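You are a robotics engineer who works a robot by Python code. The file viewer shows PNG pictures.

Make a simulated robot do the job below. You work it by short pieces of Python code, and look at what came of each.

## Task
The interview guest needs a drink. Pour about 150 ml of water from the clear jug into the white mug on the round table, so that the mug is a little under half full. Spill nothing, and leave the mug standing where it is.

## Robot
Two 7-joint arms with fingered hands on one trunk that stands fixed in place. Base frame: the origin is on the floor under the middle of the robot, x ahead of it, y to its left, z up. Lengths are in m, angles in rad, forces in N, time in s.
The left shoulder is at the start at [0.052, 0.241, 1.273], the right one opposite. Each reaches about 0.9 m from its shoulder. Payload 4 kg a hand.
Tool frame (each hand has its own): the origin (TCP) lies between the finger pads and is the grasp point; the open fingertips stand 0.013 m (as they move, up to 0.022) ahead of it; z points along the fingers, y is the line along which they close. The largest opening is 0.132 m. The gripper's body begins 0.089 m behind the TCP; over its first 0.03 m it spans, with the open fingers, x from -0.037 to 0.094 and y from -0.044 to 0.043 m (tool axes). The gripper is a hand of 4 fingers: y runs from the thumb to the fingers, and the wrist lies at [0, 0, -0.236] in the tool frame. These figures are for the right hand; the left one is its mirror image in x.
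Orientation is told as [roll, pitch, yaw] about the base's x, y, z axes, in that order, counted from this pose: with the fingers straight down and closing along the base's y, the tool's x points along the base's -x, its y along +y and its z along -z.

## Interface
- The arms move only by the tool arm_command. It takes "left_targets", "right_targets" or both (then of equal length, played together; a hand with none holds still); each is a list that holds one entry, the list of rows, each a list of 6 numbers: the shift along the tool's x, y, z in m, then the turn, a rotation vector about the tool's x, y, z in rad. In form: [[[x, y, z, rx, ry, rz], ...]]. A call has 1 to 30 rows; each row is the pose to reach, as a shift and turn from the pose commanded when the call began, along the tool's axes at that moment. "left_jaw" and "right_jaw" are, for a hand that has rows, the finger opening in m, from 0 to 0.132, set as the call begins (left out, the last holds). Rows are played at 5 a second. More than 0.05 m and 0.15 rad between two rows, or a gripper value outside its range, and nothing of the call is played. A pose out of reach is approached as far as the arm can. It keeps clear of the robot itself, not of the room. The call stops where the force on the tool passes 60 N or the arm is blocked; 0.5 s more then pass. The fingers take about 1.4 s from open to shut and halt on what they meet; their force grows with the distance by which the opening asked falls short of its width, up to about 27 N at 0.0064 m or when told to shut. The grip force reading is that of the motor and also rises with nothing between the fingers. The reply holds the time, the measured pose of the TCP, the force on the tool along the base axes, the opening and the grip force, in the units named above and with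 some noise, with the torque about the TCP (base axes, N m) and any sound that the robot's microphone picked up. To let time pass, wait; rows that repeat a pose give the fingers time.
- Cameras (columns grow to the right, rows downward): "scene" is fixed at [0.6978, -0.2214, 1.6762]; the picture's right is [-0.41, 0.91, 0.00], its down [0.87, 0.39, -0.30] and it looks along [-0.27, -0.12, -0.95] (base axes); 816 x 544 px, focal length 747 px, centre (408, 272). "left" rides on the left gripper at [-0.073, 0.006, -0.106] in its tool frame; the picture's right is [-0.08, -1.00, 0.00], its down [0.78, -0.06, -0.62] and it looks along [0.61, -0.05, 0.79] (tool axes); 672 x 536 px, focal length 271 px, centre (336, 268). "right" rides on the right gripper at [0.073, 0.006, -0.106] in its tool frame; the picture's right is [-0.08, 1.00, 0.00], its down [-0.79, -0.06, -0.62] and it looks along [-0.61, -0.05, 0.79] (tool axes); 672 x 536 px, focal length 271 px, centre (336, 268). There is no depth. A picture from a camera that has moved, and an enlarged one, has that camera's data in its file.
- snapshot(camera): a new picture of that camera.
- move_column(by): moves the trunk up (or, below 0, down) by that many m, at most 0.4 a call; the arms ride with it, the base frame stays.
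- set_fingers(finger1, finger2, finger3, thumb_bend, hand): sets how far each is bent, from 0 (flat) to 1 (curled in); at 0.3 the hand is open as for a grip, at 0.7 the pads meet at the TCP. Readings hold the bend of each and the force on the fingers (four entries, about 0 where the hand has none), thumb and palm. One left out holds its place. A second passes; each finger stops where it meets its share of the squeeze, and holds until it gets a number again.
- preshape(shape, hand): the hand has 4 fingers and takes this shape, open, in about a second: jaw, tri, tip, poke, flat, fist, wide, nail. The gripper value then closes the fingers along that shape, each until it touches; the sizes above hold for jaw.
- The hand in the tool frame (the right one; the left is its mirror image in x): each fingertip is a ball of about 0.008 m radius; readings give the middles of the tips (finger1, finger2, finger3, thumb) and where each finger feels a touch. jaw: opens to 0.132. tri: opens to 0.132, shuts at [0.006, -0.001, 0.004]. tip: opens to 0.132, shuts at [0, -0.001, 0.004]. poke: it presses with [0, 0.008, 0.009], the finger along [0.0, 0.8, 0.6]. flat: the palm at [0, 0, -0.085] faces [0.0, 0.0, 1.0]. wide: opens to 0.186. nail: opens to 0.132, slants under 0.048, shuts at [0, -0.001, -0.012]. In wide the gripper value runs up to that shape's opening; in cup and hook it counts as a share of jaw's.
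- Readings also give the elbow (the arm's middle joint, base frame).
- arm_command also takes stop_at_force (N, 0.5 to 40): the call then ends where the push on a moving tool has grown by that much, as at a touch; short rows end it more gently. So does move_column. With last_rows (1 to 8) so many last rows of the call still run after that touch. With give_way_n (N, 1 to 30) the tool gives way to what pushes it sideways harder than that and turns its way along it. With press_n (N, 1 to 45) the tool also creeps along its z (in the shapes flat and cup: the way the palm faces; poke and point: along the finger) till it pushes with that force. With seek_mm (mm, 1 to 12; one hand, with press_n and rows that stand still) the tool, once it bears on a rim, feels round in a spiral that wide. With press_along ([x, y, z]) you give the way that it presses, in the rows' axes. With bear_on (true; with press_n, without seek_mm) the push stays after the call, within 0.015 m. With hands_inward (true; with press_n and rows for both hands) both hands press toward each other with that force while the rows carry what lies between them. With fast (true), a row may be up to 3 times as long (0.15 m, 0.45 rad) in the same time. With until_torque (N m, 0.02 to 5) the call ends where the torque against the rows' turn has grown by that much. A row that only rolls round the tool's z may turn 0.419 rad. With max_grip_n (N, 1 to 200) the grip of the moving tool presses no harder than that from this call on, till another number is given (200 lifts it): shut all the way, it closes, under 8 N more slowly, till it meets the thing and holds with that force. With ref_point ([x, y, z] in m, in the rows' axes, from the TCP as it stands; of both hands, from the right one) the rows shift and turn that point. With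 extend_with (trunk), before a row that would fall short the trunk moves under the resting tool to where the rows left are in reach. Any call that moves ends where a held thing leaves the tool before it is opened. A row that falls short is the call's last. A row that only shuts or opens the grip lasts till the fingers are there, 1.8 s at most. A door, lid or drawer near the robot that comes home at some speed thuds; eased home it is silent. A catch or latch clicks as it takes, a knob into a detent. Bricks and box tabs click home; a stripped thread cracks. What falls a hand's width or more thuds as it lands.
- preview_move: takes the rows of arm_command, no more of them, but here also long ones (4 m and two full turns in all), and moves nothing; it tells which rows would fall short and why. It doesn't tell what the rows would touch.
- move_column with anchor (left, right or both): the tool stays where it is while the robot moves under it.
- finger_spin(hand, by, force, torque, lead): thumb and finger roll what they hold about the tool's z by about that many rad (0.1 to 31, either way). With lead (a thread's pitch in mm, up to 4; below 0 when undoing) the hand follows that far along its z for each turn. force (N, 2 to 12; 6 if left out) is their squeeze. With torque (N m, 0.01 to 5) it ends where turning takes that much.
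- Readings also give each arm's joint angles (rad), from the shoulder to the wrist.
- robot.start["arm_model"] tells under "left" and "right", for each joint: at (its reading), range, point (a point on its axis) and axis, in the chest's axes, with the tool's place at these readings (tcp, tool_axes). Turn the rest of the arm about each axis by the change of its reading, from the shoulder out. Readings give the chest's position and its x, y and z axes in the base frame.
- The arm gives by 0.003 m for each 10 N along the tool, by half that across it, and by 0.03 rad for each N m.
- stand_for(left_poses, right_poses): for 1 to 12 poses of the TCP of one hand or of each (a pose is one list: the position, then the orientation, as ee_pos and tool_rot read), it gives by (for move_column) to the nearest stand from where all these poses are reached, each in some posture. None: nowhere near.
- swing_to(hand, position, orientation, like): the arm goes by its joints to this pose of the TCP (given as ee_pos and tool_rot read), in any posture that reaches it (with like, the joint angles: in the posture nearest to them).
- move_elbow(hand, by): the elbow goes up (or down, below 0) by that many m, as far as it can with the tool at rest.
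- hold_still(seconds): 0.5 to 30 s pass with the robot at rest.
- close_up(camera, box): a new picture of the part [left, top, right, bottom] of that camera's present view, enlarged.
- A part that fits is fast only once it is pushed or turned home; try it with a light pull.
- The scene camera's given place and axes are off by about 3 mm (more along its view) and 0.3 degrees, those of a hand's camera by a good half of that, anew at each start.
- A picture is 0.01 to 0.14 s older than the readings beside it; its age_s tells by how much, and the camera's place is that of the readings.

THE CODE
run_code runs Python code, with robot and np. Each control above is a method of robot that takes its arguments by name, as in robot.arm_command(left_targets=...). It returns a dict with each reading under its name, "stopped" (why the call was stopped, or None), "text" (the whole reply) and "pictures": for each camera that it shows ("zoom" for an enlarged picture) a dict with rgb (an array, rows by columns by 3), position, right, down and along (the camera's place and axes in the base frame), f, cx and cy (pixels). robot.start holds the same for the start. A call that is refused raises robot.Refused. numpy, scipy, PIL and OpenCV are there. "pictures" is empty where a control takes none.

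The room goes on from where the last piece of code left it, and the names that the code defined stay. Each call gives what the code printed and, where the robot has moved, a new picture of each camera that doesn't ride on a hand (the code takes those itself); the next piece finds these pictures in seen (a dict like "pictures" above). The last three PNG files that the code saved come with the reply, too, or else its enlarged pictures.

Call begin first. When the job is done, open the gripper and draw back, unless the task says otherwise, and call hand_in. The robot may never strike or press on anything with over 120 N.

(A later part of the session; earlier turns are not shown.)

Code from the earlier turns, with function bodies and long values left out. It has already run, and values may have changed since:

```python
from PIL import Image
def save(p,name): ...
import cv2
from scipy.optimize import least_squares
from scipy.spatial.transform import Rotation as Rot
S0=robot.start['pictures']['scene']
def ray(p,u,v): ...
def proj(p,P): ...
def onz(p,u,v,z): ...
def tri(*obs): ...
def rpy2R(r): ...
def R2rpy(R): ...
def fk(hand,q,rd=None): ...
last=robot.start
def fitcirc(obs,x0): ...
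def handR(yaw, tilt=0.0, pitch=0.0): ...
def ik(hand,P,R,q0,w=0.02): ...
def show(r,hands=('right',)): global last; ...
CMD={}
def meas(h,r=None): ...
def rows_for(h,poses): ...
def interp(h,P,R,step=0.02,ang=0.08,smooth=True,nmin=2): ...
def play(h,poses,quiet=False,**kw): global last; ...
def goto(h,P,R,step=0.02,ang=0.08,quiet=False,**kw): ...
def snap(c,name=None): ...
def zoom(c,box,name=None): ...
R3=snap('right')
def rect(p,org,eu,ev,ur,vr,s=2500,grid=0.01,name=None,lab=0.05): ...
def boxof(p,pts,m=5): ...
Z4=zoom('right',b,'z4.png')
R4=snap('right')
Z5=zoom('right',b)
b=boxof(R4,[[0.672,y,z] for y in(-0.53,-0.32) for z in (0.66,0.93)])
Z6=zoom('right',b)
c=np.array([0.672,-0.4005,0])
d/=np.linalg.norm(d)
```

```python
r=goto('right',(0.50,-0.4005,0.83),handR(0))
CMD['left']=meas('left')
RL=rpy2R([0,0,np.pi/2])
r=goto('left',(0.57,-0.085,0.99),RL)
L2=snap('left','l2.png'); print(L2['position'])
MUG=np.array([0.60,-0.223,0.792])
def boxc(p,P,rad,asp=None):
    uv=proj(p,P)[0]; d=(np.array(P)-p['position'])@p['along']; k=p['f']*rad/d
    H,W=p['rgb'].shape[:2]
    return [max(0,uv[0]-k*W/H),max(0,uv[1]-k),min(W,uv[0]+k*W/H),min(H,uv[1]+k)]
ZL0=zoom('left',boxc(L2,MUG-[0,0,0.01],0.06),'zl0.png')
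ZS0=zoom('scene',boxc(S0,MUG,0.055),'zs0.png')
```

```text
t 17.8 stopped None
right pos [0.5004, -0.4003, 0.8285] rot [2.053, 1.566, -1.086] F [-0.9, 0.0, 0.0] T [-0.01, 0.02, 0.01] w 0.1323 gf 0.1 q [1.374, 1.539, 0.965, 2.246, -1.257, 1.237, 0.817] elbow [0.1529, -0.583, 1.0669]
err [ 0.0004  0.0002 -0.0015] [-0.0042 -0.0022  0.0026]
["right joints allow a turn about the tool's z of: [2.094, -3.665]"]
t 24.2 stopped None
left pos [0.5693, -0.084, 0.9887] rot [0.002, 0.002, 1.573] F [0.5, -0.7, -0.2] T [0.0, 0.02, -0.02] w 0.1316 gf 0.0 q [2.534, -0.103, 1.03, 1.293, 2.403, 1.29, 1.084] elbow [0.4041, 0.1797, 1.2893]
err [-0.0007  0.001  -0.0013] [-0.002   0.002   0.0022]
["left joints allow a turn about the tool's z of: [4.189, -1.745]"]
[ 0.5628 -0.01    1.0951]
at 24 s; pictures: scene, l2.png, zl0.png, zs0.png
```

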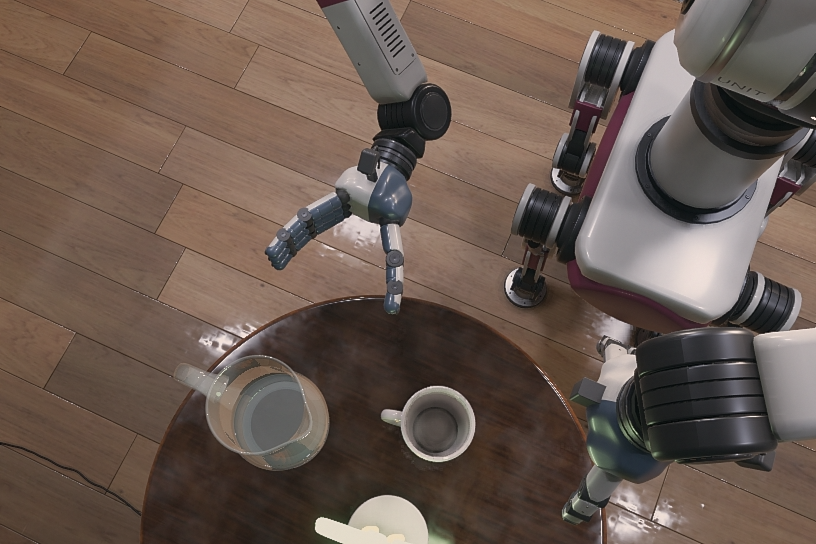

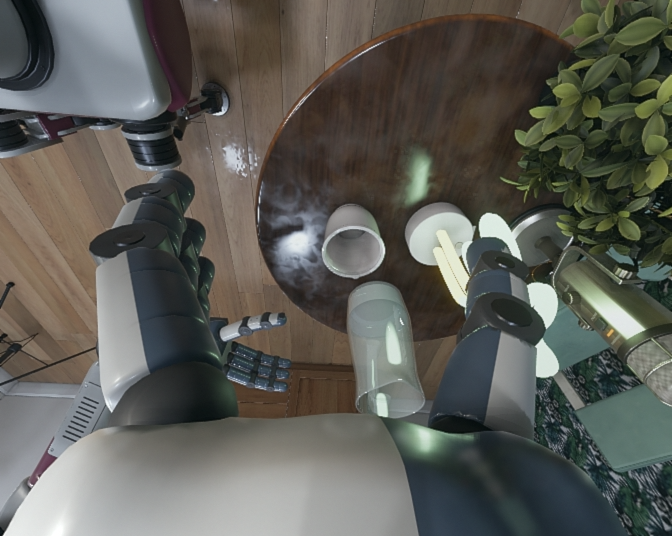

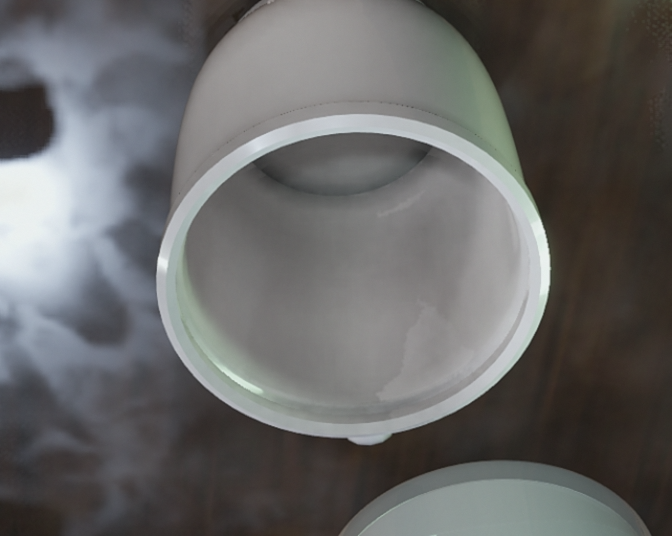

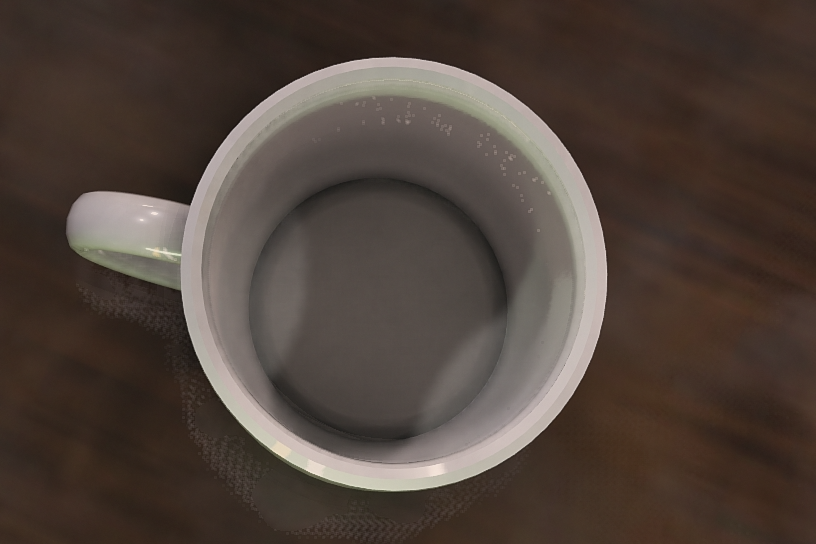

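```python
def fit_fixz(p,pts,z):
    P=np.array([onz(p,u,v,z) for u,v in pts])
    s=least_squares(lambda x:np.hypot(P[:,0]-x[0],P[:,1]-x[1])-x[2],[*P[:,:2].mean(0),0.04]); return s.x,np.round(s.fun*1000,1)
oL=[(157,272),(550,265),(353,437),(200,385),(490,395),(540,225),(165,230)]
iL=[(355,132),(176,275),(531,268),(355,422),(230,177),(480,175)]
oS=[(181,275),(607,275),(393,57),(393,490),(243,122),(545,425)]
iS=[(202,272),(586,272),(393,81),(393,465)]
bL=[(255,163),(300,191),(335,196),(385,186),(432,150)]
bS=[(249,310),(507,310),(378,177),(378,440),(288,215),(470,400)]
for z in (0.789,0.792):
    print(z,'L out',fit_fixz(ZL0,oL,z),'L in',fit_fixz(ZL0,iL,z)); print('S out',fit_fixz(ZS0,oS,z),'S in',fit_fixz(ZS0,iS,z))
for z in (0.702,0.706,0.710):
    print(z,fit_fixz(ZL0,bL,z),fit_fixz(ZS0,bS,z))
for k in range(3):
    r=robot.hold_still(seconds=3); print(r['right_contact_force'],r['right_torque'])
print(r['text'])
```

```text
0.789 L out (array([ 0.6028, -0.2227,  0.0432]), array([-0.2, -0.1, -0.8,  0.1,  1. , -0.4,  0.4])) L in (array([ 0.6027, -0.222 ,  0.0387]), array([ 0.1,  0.1,  0.3, -0.1, -0. , -0.4]))
S out (array([ 0.6002, -0.2266,  0.0434]), array([ 0.1,  0.1,  0.2,  0.2, -0.3, -0.3])) S in (array([ 0.6003, -0.2266,  0.0389]), array([ 0.3,  0.3, -0.3, -0.3]))
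0.792 L out (array([ 0.6024, -0.2206,  0.0428]), array([-0.2, -0.1, -0.8,  0.1,  1. , -0.4,  0.4])) L in (array([ 0.6023, -0.2199,  0.0383]), array([ 0.1,  0.1,  0.3, -0.1, -0. , -0.4]))
S out (array([ 0.6005, -0.2266,  0.0432]), array([ 0.1,  0.1,  0.2,  0.2, -0.3, -0.3])) S in (array([ 0.6006, -0.2266,  0.0388]), array([ 0.3,  0.3, -0.3, -0.3]))
0.702 (array([ 0.6038, -0.2242,  0.0288]), array([-0.1,  0.1, -0. , -0.1,  0. ])) (array([ 0.5996, -0.2272,  0.0288]), array([ 0.1,  0.1,  0.1,  0.1, -0.2, -0.2]))
0.706 (array([ 0.6034, -0.222 ,  0.0285]), array([-0.1,  0.1, -0. , -0.1,  0. ])) (array([ 0.6   , -0.2271,  0.0287]), array([ 0.1,  0.1,  0.1,  0.1, -0.2, -0.2]))
0.71 (array([ 0.603 , -0.2198,  0.0282]), array([-0.1,  0.1, -0. , -0.1,  0. ])) (array([ 0.6004, -0.2271,  0.0286]), array([ 0.1,  0.1,  0.1,  0.1, -0.2, -0.2]))
[0.4, 0.6, -0.9] [0.02, 0.03, -0.03]
[1.2, 0.7, -0.1] [0.01, 0.03, 0.0]
[1.1, 0.1, -0.2] [0.02, 0.02, 0.01]
t: 33.2
left_ee_pos: [0.5692, -0.084, 0.9889]
left_tool_rot: [0.002, 0.002, 1.573]
left_contact_force: [0.2, 0.3, 0.8]
left_mean force: [-0.11, 0.18, 0.01]
left_torque: [0.02, 0.01, 0.01]
left_gripper_width: 0.1316
left_gripper_force: 0.1
left_shape: jaw
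left_bend: [0.3, 0.3, 0.3, 0.3]
left_finger forces: [0.0, 0.0, 0.1, 0.0, 0.1, 0.1]
left_fingertips: [[-0.0231, 0.0743, 0.0044], [-0.0002, 0.074, 0.005], [0.0232, 0.0737, 0.0049], [-0.0006, -0.0763, 0.0043]]
left_joint angles: [2.534, -0.103, 1.03, 1.293, 2.403, 1.29, 1.084]
left_elbow: [0.4041, 0.1797, 1.2893]
right_ee_pos: [0.5003, -0.3999, 0.8283]
right_tool_rot: [1.959, 1.565, -1.178]
right_contact_force: [1.1, 0.1, -0.2]
right_mean force: [-0.13, 0.17, 0.17]
right_torque: [0.02, 0.02, 0.01]
right_gripper_width: 0.1323
right_gripper_force: 0.0
right_shape: jaw
right_bend: [0.3, 0.3, 0.3, 0.3]
right_finger forces: [0.0, 0.0, 0.1, 0.1, 0.1, 0.0]
right_fingertips: [[0.0226, 0.0743, 0.005], [-0.0001, 0.0743, 0.0045], [-0.0234, 0.0745, 0.0052], [-0.0003, -0.0757, 0.0042]]
right_joint angles: [1.372, 1.534, 0.962, 2.243, -1.255, 1.239, 0.817]
right_elbow: [0.1521, -0.5845, 1.0671]
trunk travel left (down, up): [-0.114, 0.237]
chest position: [0.1084, 0.0003, 1.1049]
chest axes: [[0.9531, 0.0, -0.3028], [0.0, 1.0, 0.0], [0.3028, 0.0, 0.9531]]
at 33 s; pictures: scene
```

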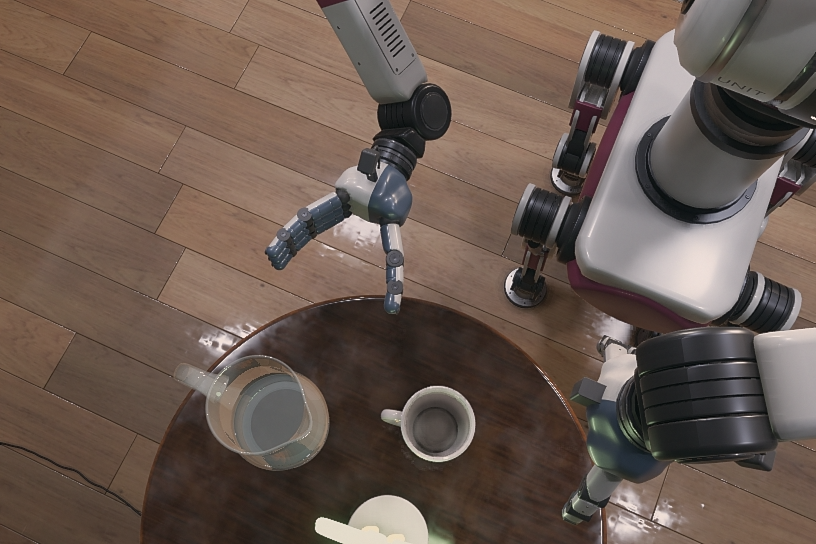

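```python
for k in range(3):
    r=robot.hold_still(seconds=10); print(r['right_mean force'],r['left_mean force'])
last=r
r=goto('right',(0.605,-0.4005,0.832),handR(0),step=0.012,right_jaw=0.126)
print(r['right_fingertips'])
R5=snap('right','r5.png')
ZS1=zoom('scene',[150,270,400,480],'zs1.png')
ZL1=zoom('left',[270,260,470,420],'zl1.png')
```

```text
[0.08, 0.06, -0.08] [0.0, 0.0, -0.09]
[0.04, -0.04, -0.02] [0.03, 0.04, 0.11]
[-0.03, -0.08, 0.01] [0.02, -0.01, 0.03]
t 66.3 stopped None
right pos [0.6052, -0.4013, 0.8306] rot [1.899, 1.566, -1.236] F [-0.5, -1.1, -0.6] T [0.01, 0.02, -0.01] w 0.1258 gf 0.0 q [1.431, 1.367, 1.129, 2.047, -1.049, 1.087, 0.806] elbow [0.2106, -0.5739, 1.046]
err [ 0.0002 -0.0008 -0.0014] [-0.0045 -0.0016  0.0066]
["right joints allow a turn about the tool's z of: [2.094, -3.84]"]
[[0.0225, 0.0712, 0.005], [-0.0002, 0.0707, 0.0053], [-0.0227, 0.0706, 0.0052], [-0.0004, -0.0721, 0.004]]
at 66 s; pictures: scene, r5.png, zs1.png, zl1.png
```

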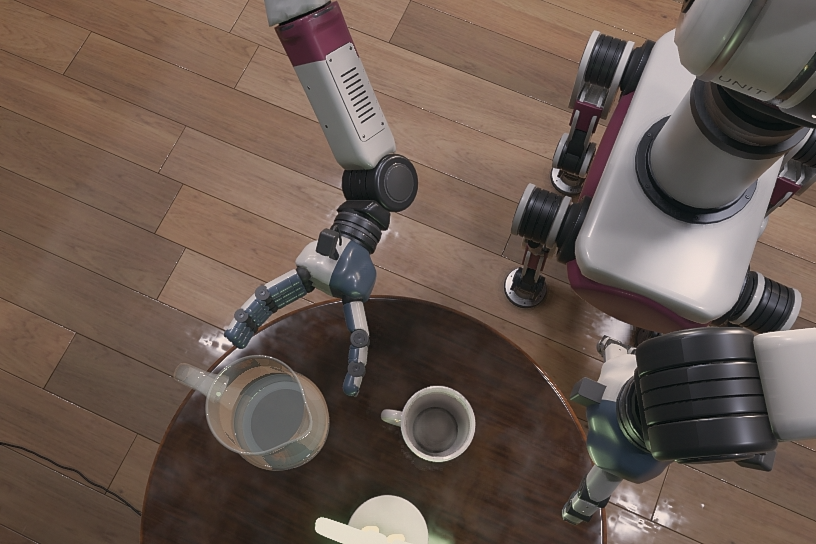

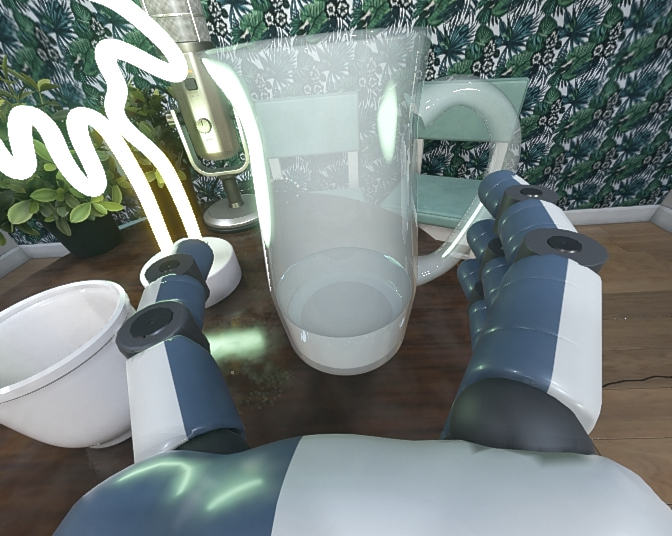

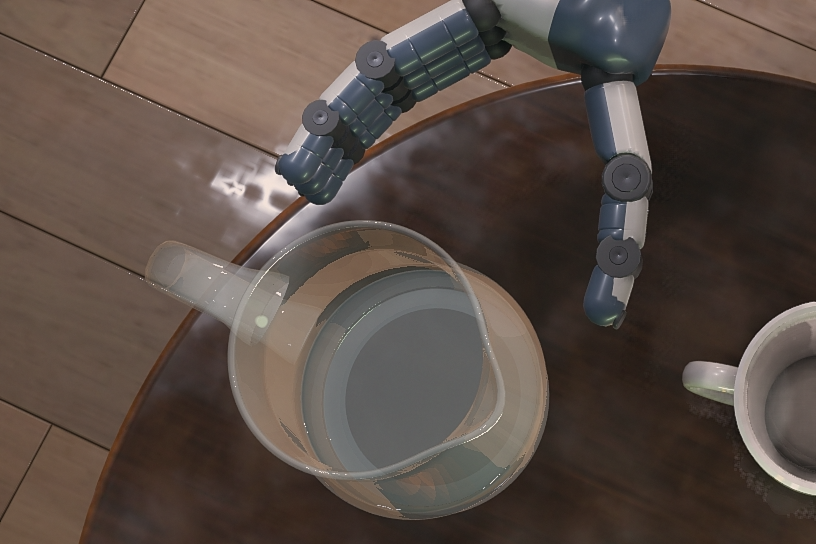

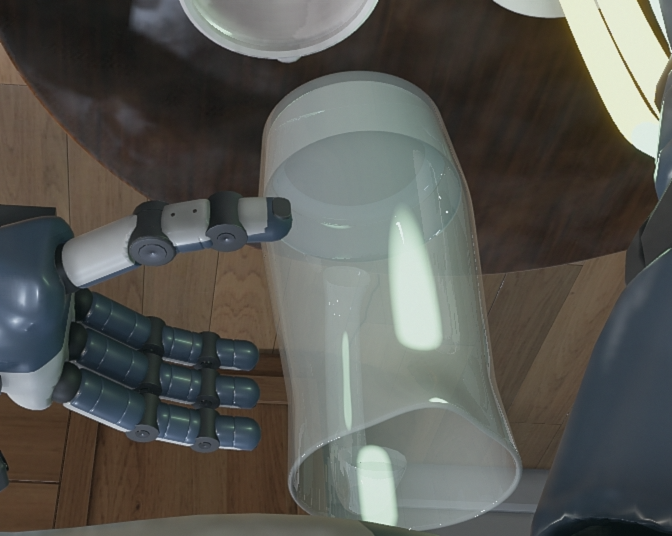

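```python
def overlay(p,curves,name=None,scale=1):
    im=np.asarray(p['rgb']).astype(np.uint8).copy()
    for pts,col in curves:
        uv=proj(p,np.array(pts))-0.5
        if len(uv)==1: cv2.circle(im,tuple(np.round(uv[0]).astype(int)),3,col,1)
        else: cv2.polylines(im,[np.round(uv*16).astype(np.int32)],False,col,1,cv2.LINE_AA,4)
    if name: Image.fromarray(im).save(name)
    return im
TH=np.linspace(0,2*np.pi,73)
def circ(c,r,e1=(1,0,0),e2=(0,1,0)): return np.array(c)+r*(np.cos(TH)[:,None]*np.array(e1)+np.sin(TH)[:,None]*np.array(e2))
JC=np.array([0.672,-0.4005,0.701])
cur=[(circ(JC+[0,0,h],r_),(255,0,0)) for h,r_ in[(0,0.052),(0.0517,0.0565),(0.13,0.0515),(0.21,0.049)]]
cur+=[(circ((0.672,-0.4005-0.071,0.831+dz),0.009,(0,1,0),(0,0,1)),(0,255,0)) for dz in(-0.023,0,0.023)]
cur+=[([JC+[0,0.063,0.208]],(255,255,0))]
overlay(R5,cur,'o1.png');overlay(ZS1,cur,'o2.png');overlay(ZL1,cur,'o3.png');
```

```text
at 66 s; pictures: o1.png, o2.png, o3.png
```

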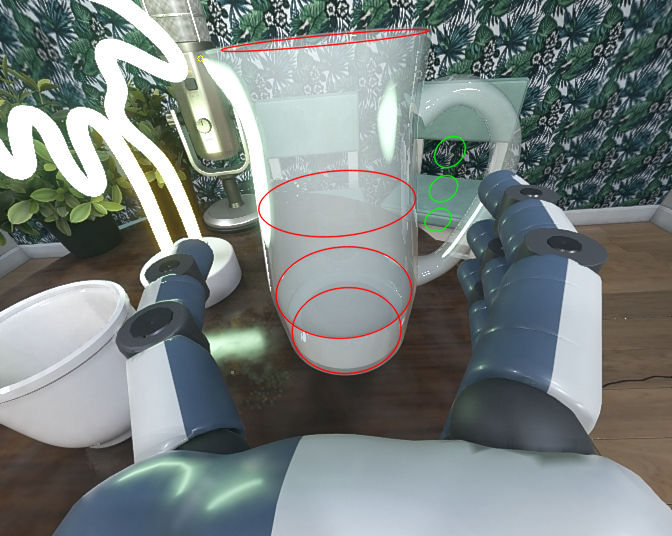

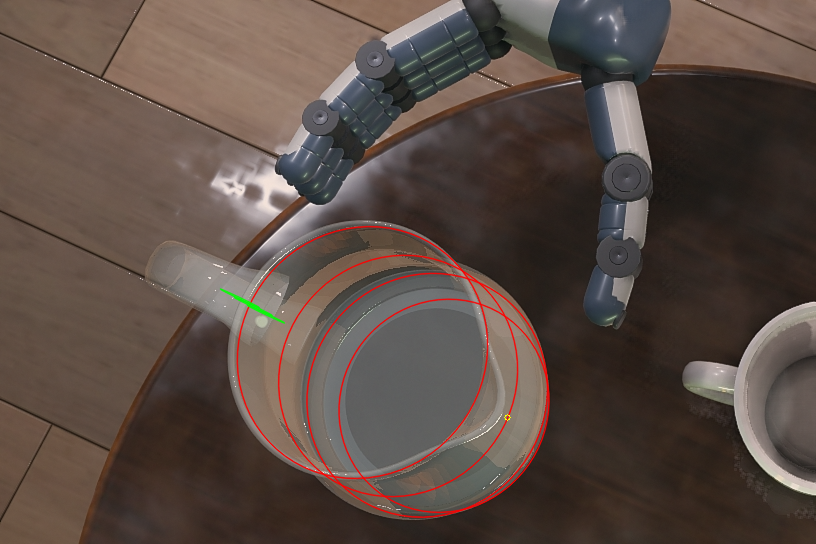

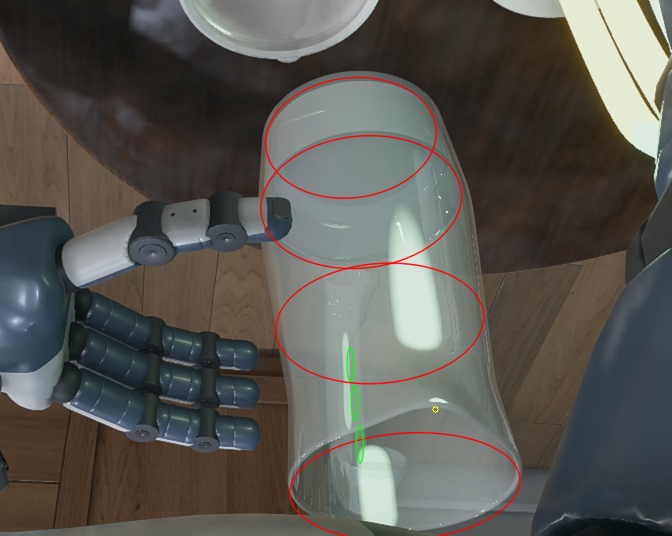

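```python
r=goto('right',(0.64,-0.3995,0.835),handR(0),step=0.008,right_jaw=0.122,stop_at_force=2.5)
r=goto('right',(0.672,-0.3995,0.835),handR(0),step=0.005,stop_at_force=2.0)
print(r['right_fingertips'],r['right_finger forces'])
R6=snap('right','r6.png')
ZS1=zoom('scene',[150,290,370,480],'zs1.png')
ZL1=zoom('left',[270,260,470,420],'zl1.png')
```

```text
t 68.4 stopped None
right pos [0.6398, -0.4, 0.8332] rot [1.967, 1.567, -1.171] F [-0.5, 0.1, 0.3] T [0.03, 0.01, 0.01] w 0.1219 gf 0.0 q [1.473, 1.306, 1.148, 1.97, -0.995, 1.038, 0.808] elbow [0.2292, -0.5663, 1.0425]
err [-0.0002 -0.0005 -0.0018] [-0.0035 -0.0015  0.0036]
["right joints allow a turn about the tool's z of: [2.269, -5.411]"]
t 70.8 stopped None
right pos [0.6724, -0.3996, 0.833] rot [1.979, 1.568, -1.158] F [0.2, -0.6, 0.1] T [-0.03, -0.01, 0.01] w 0.122 gf 0.1 q [1.503, 1.244, 1.162, 1.885, -0.956, 0.998, 0.822] elbow [0.2499, -0.556, 1.0402]
err [ 0.0004 -0.0001 -0.002 ] [-0.0026 -0.0011  0.0046]
["right joints allow a turn about the tool's z of: [2.269, -5.411]"]
[[0.0231, 0.0693, 0.0066], [-0.0002, 0.0689, 0.006], [-0.0231, 0.0691, 0.005], [-0.0006, -0.0704, 0.0031]] [0.0, 0.1, 0.0, 0.1, 0.1, 0.1]
at 71 s; pictures: scene, r6.png, zs1.png, zl1.png
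```

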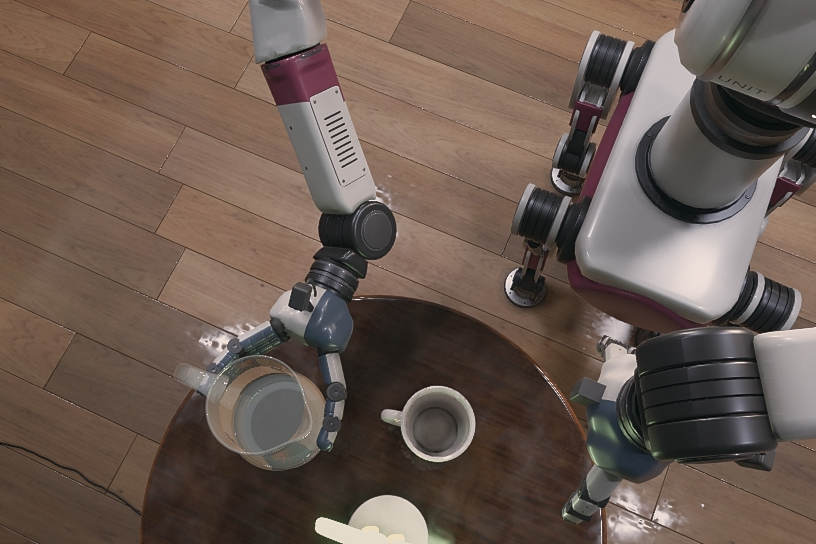

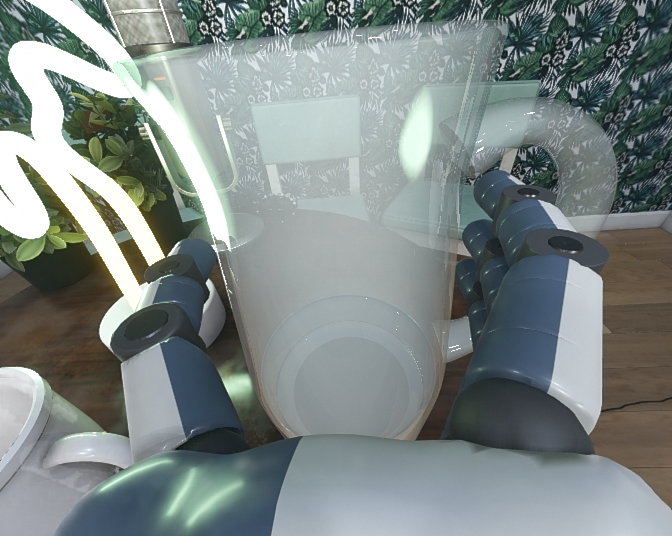

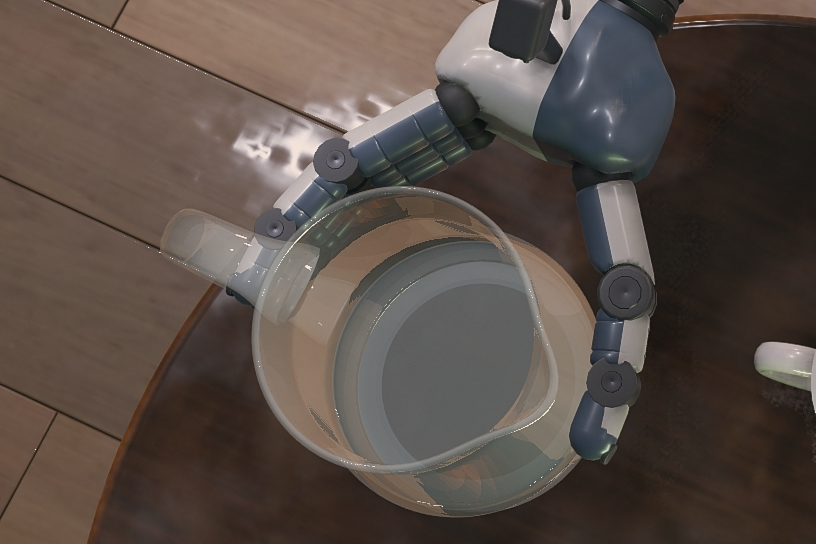

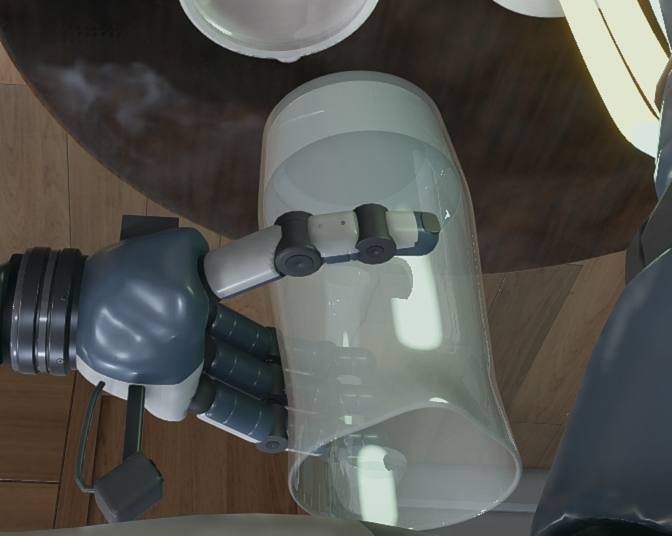

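```python
r=goto('right',(0.693,-0.3995,0.835),handR(0),step=0.003,stop_at_force=1.5)
print(r['right_fingertips'],r['right_finger forces'])
R6=snap('right','r6.png')
ZS1=zoom('scene',[150,290,370,480],'zs1.png')
ZL1=zoom('left',[270,260,470,420],'zl1.png')
```

```text
t 73.2 stopped None
right pos [0.6936, -0.3996, 0.8338] rot [1.914, 1.566, -1.222] F [0.2, 0.2, 0.0] T [-0.02, -0.01, 0.02] w 0.122 gf 0.1 q [1.518, 1.203, 1.169, 1.822, -0.937, 0.97, 0.836] elbow [0.2602, -0.5508, 1.0366]
err [ 0.0006 -0.0001 -0.0012] [-0.0045 -0.0016  0.0056]
["right joints allow a turn about the tool's z of: [2.269, -5.411]"]
[[0.0231, 0.0693, 0.0066], [-0.0002, 0.0689, 0.006], [-0.0231, 0.0691, 0.005], [-0.0006, -0.0704, 0.0031]] [0.0, 0.1, 0.0, 0.0, 0.0, 0.0]
at 73 s; pictures: scene, r6.png, zs1.png, zl1.png
```

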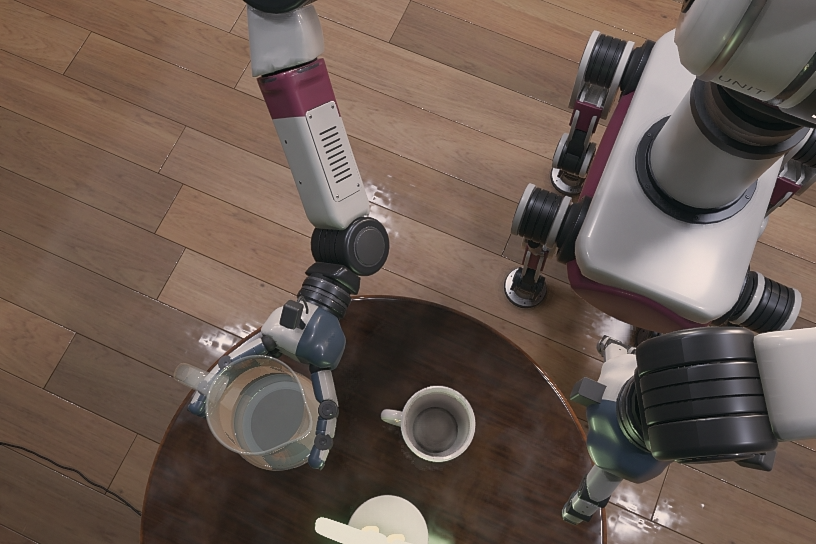

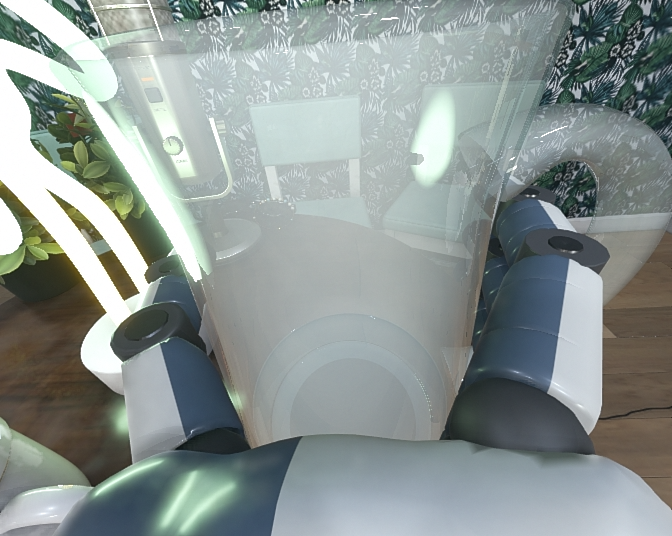

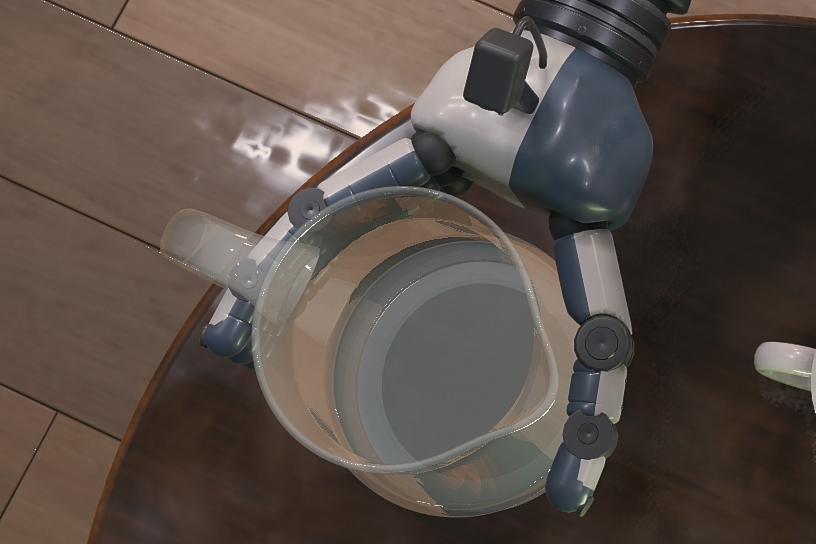

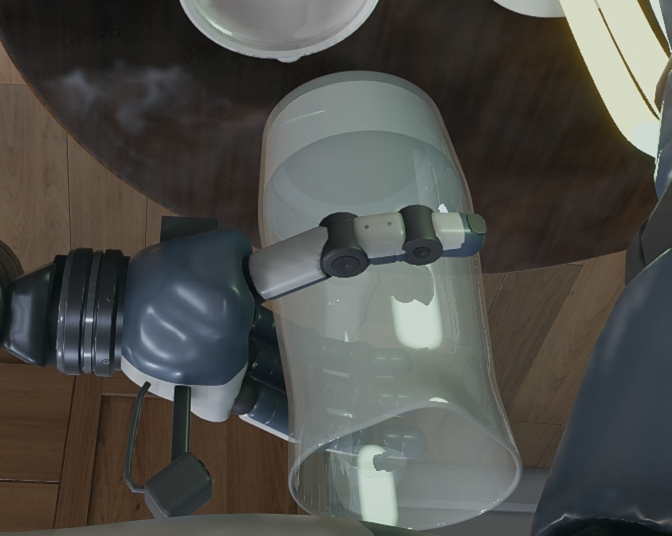

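```python
def hold_rows(h,n): return [CMD[h]]*n
def rtxt(r): print('\n'.join(l for l in r['text'].split('\n') if not l.startswith(('left_','chest','trunk'))))
r=play('right',hold_rows('right',12),quiet=True,right_jaw=0.0,max_grip_n=6); rtxt(r)
ZS1=zoom('scene',[150,290,370,480],'zs1.png')
ZL1=zoom('left',[270,260,470,420],'zl1.png')
```

```text
t: 76.8
right_ee_pos: [0.6938, -0.3994, 0.8339]
right_tool_rot: [1.794, 1.567, -1.345]
right_contact_force: [1.3, 0.9, -0.2]
right_mean force: [0.36, 0.15, 0.11]
right_torque: [0.02, 0.04, 0.01]
right_gripper_width: 0.093
right_gripper_force: 6.1
right_shape: jaw
right_bend: [0.44, 0.43, 0.4, 0.41]
right_finger forces: [2.9, 2.5, 3.0, 0.0, 8.7, 0.1]
right_fingertips: [[0.0235, 0.0499, 0.0052], [0.0003, 0.0527, 0.0049], [-0.023, 0.0572, 0.0051], [-0.0008, -0.0582, 0.0042]]
right_touch: [[0.0216, 0.0467, -0.0026], [-0.0002, 0.0492, -0.002], [-0.0245, 0.0553, -0.023], [-0.0015, -0.0515, -0.0234]]
right_joint angles: [1.52, 1.201, 1.169, 1.822, -0.935, 0.97, 0.834]
right_elbow: [0.2602, -0.5508, 1.0366]
right joints allow a turn about the tool's z of: [2.269, -5.411]
at 77 s; pictures: scene, zs1.png, zl1.png
```

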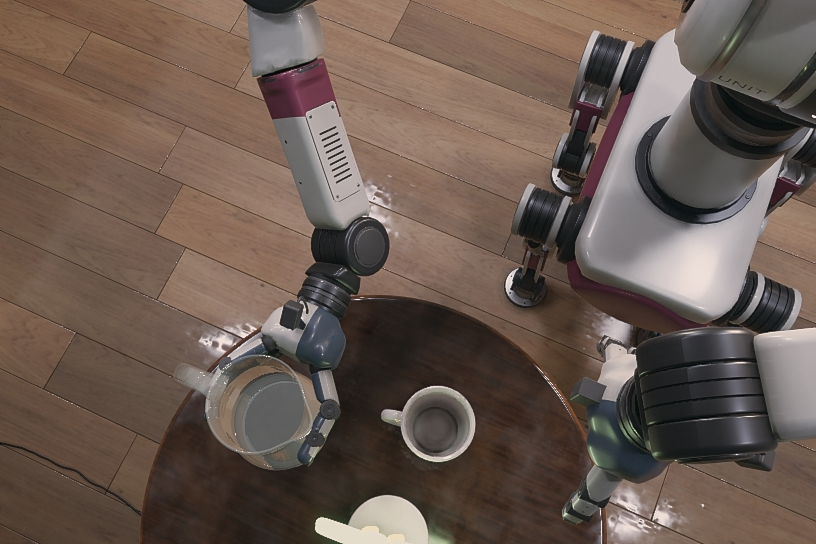

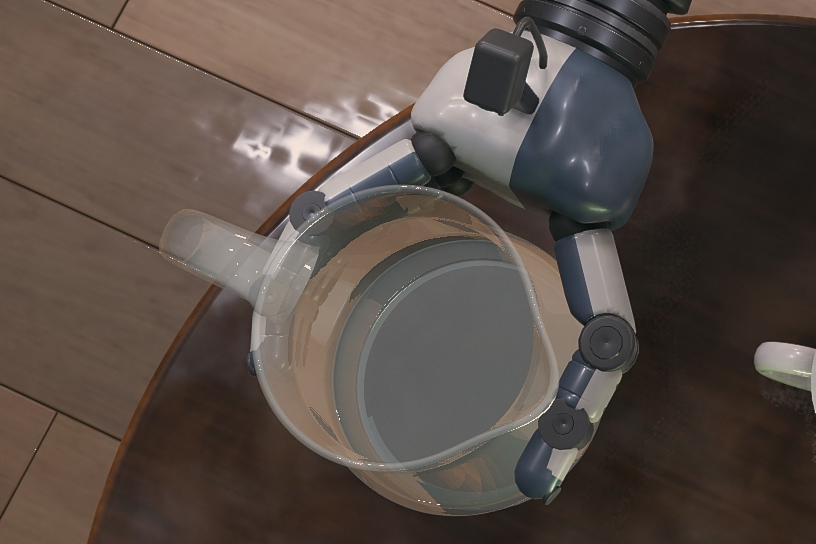

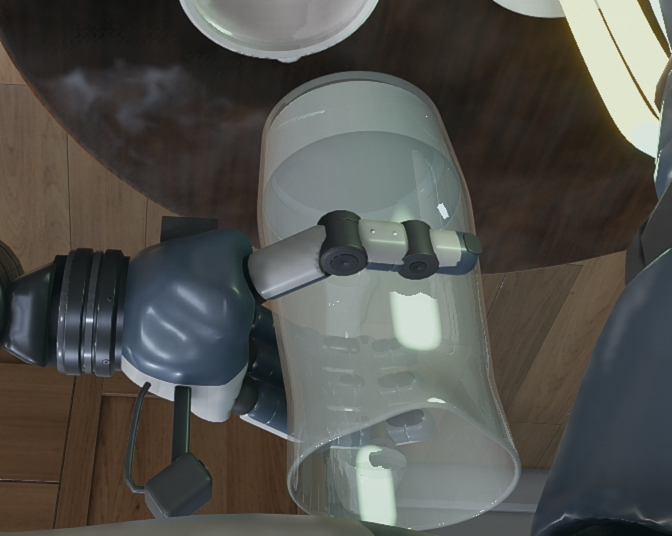

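```python
r=play('right',hold_rows('right',8),quiet=True,right_jaw=0.0,max_grip_n=200); rtxt(r)
GRASP=(CMD['right'][0].copy(),CMD['right'][1].copy()); GRASP_M=meas('right')
RG0=snap('right')
r=goto('right',GRASP[0]+[0,0,0.018],handR(0),step=0.003,quiet=True); rtxt(r)
RG1=snap('right','r7.png')
ZS1=zoom('scene',[150,290,370,480],'zs1.png')
ZL1=zoom('left',[270,260,470,420],'zl1.png')
```

```text
t: 78.5
right_ee_pos: [0.6938, -0.3994, 0.834]
right_tool_rot: [1.684, 1.567, -1.453]
right_contact_force: [1.5, 0.7, 0.4]
right_mean force: [1.11, 0.77, 0.66]
right_torque: [-0.02, 0.03, -0.02]
right_gripper_width: 0.0897
right_gripper_force: 26.9
right_shape: jaw
right_bend: [0.45, 0.43, 0.41, 0.42]
right_finger forces: [11.5, 11.9, 13.3, 0.0, 35.6, 0.0]
right_fingertips: [[0.0233, 0.05, 0.0051], [0.0003, 0.0527, 0.0049], [-0.023, 0.0562, 0.0056], [0.0005, -0.0526, 0.0027]]
right_touch: [[0.0219, 0.0469, -0.0031], [-0.001, 0.0509, -0.0024], [-0.024, 0.056, -0.0233], [-0.0013, -0.0504, -0.0234]]
right_joint angles: [1.52, 1.203, 1.169, 1.822, -0.934, 0.97, 0.834]
right_elbow: [0.2602, -0.5508, 1.0366]
right joints allow a turn about the tool's z of: [2.269, -5.411]
t: 80.6
right_ee_pos: [0.6935, -0.3994, 0.8509]
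right_tool_rot: [0.604, 1.567, -2.535]
right_contact_force: [-0.1, -0.8, -12.3]
right_torque: [0.13, -0.29, -0.03]
right_gripper_width: 0.0895
right_gripper_force: 27.0
right_shape: jaw
right_bend: [0.45, 0.43, 0.41, 0.42]
right_finger forces: [11.3, 11.7, 12.9, 0.0, 34.4, 0.1]
right_fingertips: [[0.0233, 0.05, 0.0051], [0.0003, 0.0527, 0.0049], [-0.023, 0.0562, 0.0056], [0.0005, -0.0526, 0.0027]]
right_touch: [[0.0218, 0.0476, -0.0028], [-0.0012, 0.0497, -0.0021], [-0.0246, 0.0561, -0.0222], [-0.0006, -0.0498, -0.0226]]
right_joint angles: [1.559, 1.234, 1.175, 1.869, -0.897, 0.944, 0.792]
right_elbow: [0.2576, -0.5537, 1.0427]
right joints allow a turn about the tool's z of: [2.269, -5.411]
at 81 s; pictures: scene, r7.png, zs1.png, zl1.png
```

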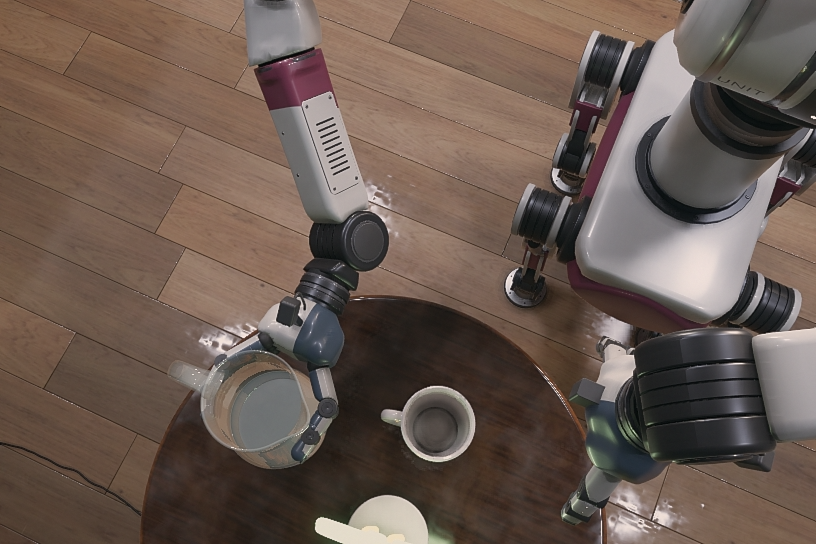

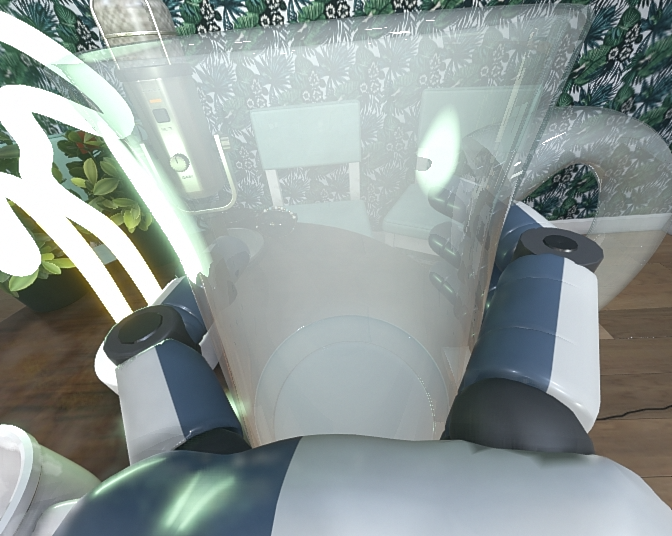

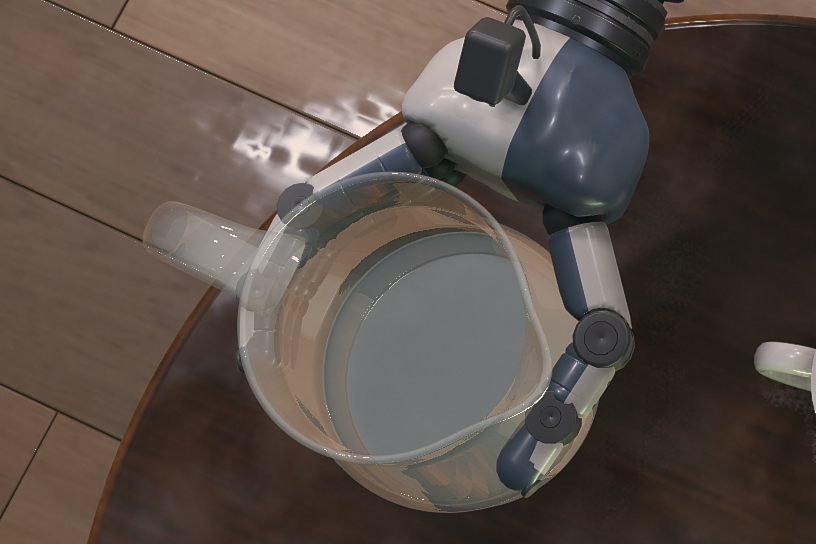

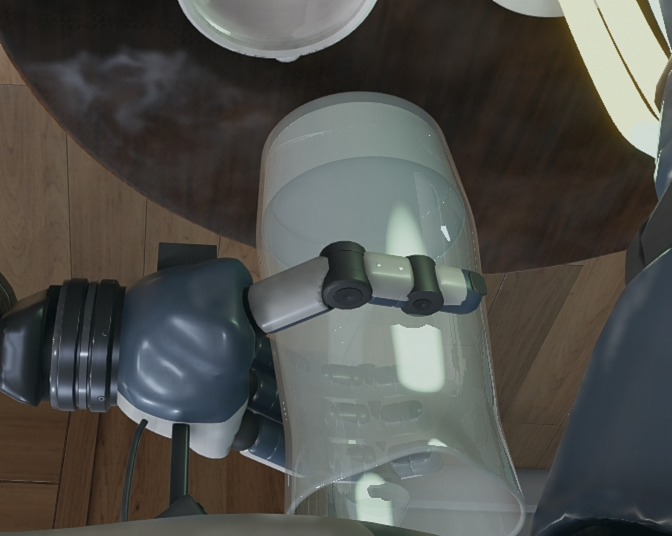

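```python
r=goto('right',GRASP[0]+[0,0,0.05],handR(0),step=0.006,quiet=True)
r=goto('right',[0.625,-0.39,0.885],handR(0),step=0.008)
def weigh(sec=30,n=1):
    global last
    out=[]
    for k in range(n):
        r=robot.hold_still(seconds=sec); last=r; out.append(r['right_mean force'])
    out=np.array(out); print('mean F',out.tolist(),'T',r['right_torque']); return -out[:,2].mean()
robot.hold_still(seconds=2)
W0=weigh(30,3); print(W0)
HP=np.array([0.006,0.02,0.04,0.052,0.07,0.10,0.13,0.15,0.17,0.19,0.21]);RP=np.array([0.050,0.0545,0.056,0.0562,0.0555,0.0525,0.0485,0.0458,0.044,0.0445,0.0465])
hs=np.linspace(0.006,0.21,409); rs=np.interp(hs,HP,RP); dh=hs[1]-hs[0]
def vol(th,lev):
    d=np.clip((hs*np.cos(th)-lev)/max(np.sin(th),1e-6)/rs,-1,1)
    return (rs**2*(np.arccos(d)-d*np.sqrt(1-d*d))).sum()*dh*1e6
print('V0',vol(0,0.0517))
sp=np.array([(0.15,0.0458),(0.17,0.0448),(0.18,0.046),(0.19,0.0495),(0.2,0.0545),(0.209,0.061)])
for d in range(56,90,2):
    th=np.radians(d); lv=sp[:,0]*np.cos(th)-sp[:,1]*np.sin(th)
    print(d,round(vol(th,lv[-1])),round(vol(th,lv.max())),round(vol(th,0.21*np.cos(th)-0.0465*np.sin(th))))
```

```text
t 86.4 stopped None
right pos [0.6255, -0.3898, 0.8842] rot [0.629, 1.565, -2.511] F [0.1, -0.5, -12.0] T [0.1, -0.27, 0.01] w 0.0894 gf 26.6 q [1.595, 1.41, 1.127, 2.143, -0.892, 0.998, 0.675] elbow [0.1991, -0.5756, 1.0602]
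err [ 0.0005  0.0002 -0.0008] [-0.0034  0.0047  0.0016]
["right joints allow a turn about the tool's z of: [2.269, -3.665]"]
mean F [[0.04, 0.01, -12.28], [-0.04, -0.02, -12.25], [0.01, -0.01, -12.23]] T [0.15, -0.28, -0.01]
12.253333333333336
V0 430.088794085396
56 987 992 1163
58 923 934 1115
60 852 870 1060
62 774 800 998
64 693 727 928
66 612 658 851
68 531 589 770
70 454 521 689
72 379 459 609
74 309 401 529
76 243 345 452
78 183 291 378
80 128 240 307
82 81 191 240
84 42 148 178
86 14 110 122
88 0 76 73
at 178 s; pictures: scene
```

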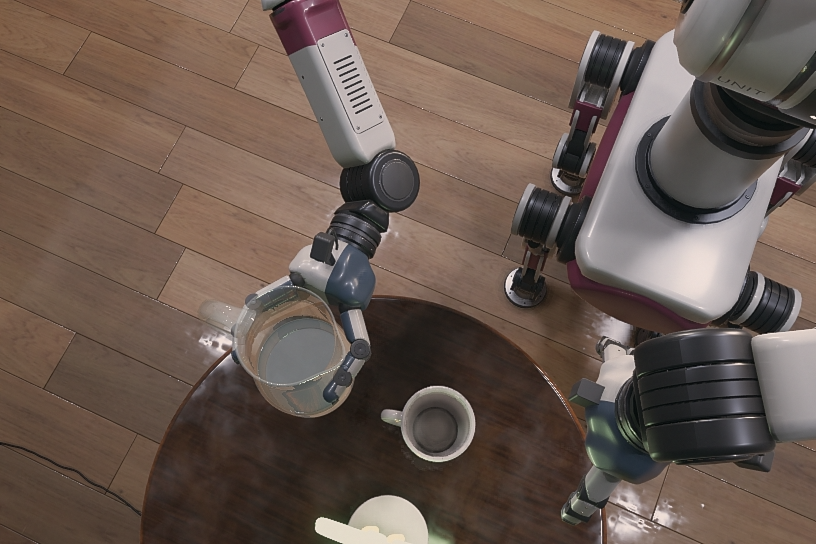

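```python
AXT=np.array([-0.133,0.002,-0.0228])   # jug base centre in tool frame
TIP=np.array([0.076,-0.061,-0.020])
def jugpts():
    P=[]
    for h in np.linspace(0,0.21,43):
        r_=np.interp(h,[0,0.02,0.05,0.1,0.15,0.18,0.21],[0.053,0.058,0.0595,0.0555,0.049,0.047,0.05])
        for a in np.linspace(0,2*np.pi,48,endpoint=False):
            rr=r_+0.014*max(0,(h-0.17)/0.04)**1.5*np.exp(-((a-np.pi)/0.4)**2)
            P.append(AXT+[h,rr*np.cos(a),rr*np.sin(a)])
    return np.array(P)
JP=jugpts()
TB=np.array([np.array(a)*(1-s)+np.array(b)*s for a,b in[((0,-0.035,-0.095),(0,-0.072,-0.052)),((0,-0.072,-0.052),(0,-0.064,-0.022)),((0,-0.064,-0.022),(0,-0.0526,0.003))] for s in np.linspace(0,1,8)])
MC=np.array([0.602,-0.2235,0.791])
MP=np.vstack([circ([MC[0],MC[1],z],0.0435) for z in np.arange(0.70,0.7925,0.004)]+[np.array([[0.6+0.25*u+dx,-0.2235-u,z] for u,z in[(0.045,0.783),(0.052,0.781),(0.06,0.775),(0.066,0.765),(0.066,0.752),(0.062,0.74),(0.052,0.725)] for dx in(-0.007,0,0.007)])])
from scipy.spatial import cKDTree
KT=cKDTree(MP)
def pose_tip(tip,deg,yaw=0.):
    R=handR(yaw,np.radians(deg)); return np.array(tip)-R@TIP,R
def clear(P,R):
    J=JP@R.T+P; T=TB@R.T+P
    return round(KT.query(J)[0].min(),3),round(KT.query(T)[0].min()-0.014,3),round(J[:,2].min()-0.701,3)
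P0,R0_=CMD['right']; print('tip now',P0+R0_@TIP)
DEG=[0,20,40,50,58,64,70,76,85]
TY=[-0.329,-0.29,-0.25,-0.236,-0.231,-0.229,-0.228,-0.228,-0.228]
TZ=[0.961,0.945,0.90,0.87,0.845,0.83,0.82,0.814,0.812]
from scipy.interpolate import PchipInterpolator as PI
fy=PI(DEG,TY);fz=PI(DEG,TZ);fx=PI([0,40,85],[0.605,0.602,0.602])
def pourpose(d): return pose_tip([fx(d),fy(d),fz(d)],d)
for d in [0,10,20,30,40,50,55,60,65,70,75,80,85]:
    P,R=pourpose(d);print(d,P,clear(P,R))
pv=robot.preview_move(right_targets=[[[float(x) for x in row] for row in rows_for('right',[pourpose(d) for d in range(3,86,3)])]]);print(pv['text'])
```

```text
tip now [ 0.605 -0.329  0.961]
0 [ 0.625 -0.39   0.885] (np.float64(0.046), np.float64(0.094), np.float64(0.051))
10 [ 0.6239 -0.3829  0.8915] (np.float64(0.058), np.float64(0.086), np.float64(0.051))
20 [ 0.6229 -0.3733  0.8944] (np.float64(0.066), np.float64(0.076), np.float64(0.051))
30 [ 0.6223 -0.3599  0.8908] (np.float64(0.067), np.float64(0.059), np.float64(0.049))
40 [ 0.622  -0.3456  0.881 ] (np.float64(0.062), np.float64(0.039), np.float64(0.045))
50 [ 0.622  -0.3334  0.8679] (np.float64(0.051), np.float64(0.02), np.float64(0.042))
55 [ 0.622  -0.3297  0.8604] (np.float64(0.044), np.float64(0.015), np.float64(0.041))
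60 [ 0.622  -0.3265  0.8544] (np.float64(0.037), np.float64(0.013), np.float64(0.043))
65 [ 0.622  -0.3234  0.8512] (np.float64(0.031), np.float64(0.01), np.float64(0.048))
70 [ 0.622  -0.3203  0.8513] (np.float64(0.028), np.float64(0.009), np.float64(0.057))
75 [ 0.622  -0.3172  0.8538] (np.float64(0.027), np.float64(0.011), np.float64(0.069))
80 [ 0.622  -0.3134  0.8596] (np.float64(0.029), np.float64(0.016), np.float64(0.084))
85 [ 0.622  -0.309   0.8661] (np.float64(0.032), np.float64(0.021), np.float64(0.1))
every row is in reach
right fingertips at the last pose, as now bent (base frame): [[0.628, -0.293, 0.914], [0.628, -0.316, 0.916], [0.627, -0.339, 0.917], [0.625, -0.305, 0.811]]
at 178 s; pictures: scene
```

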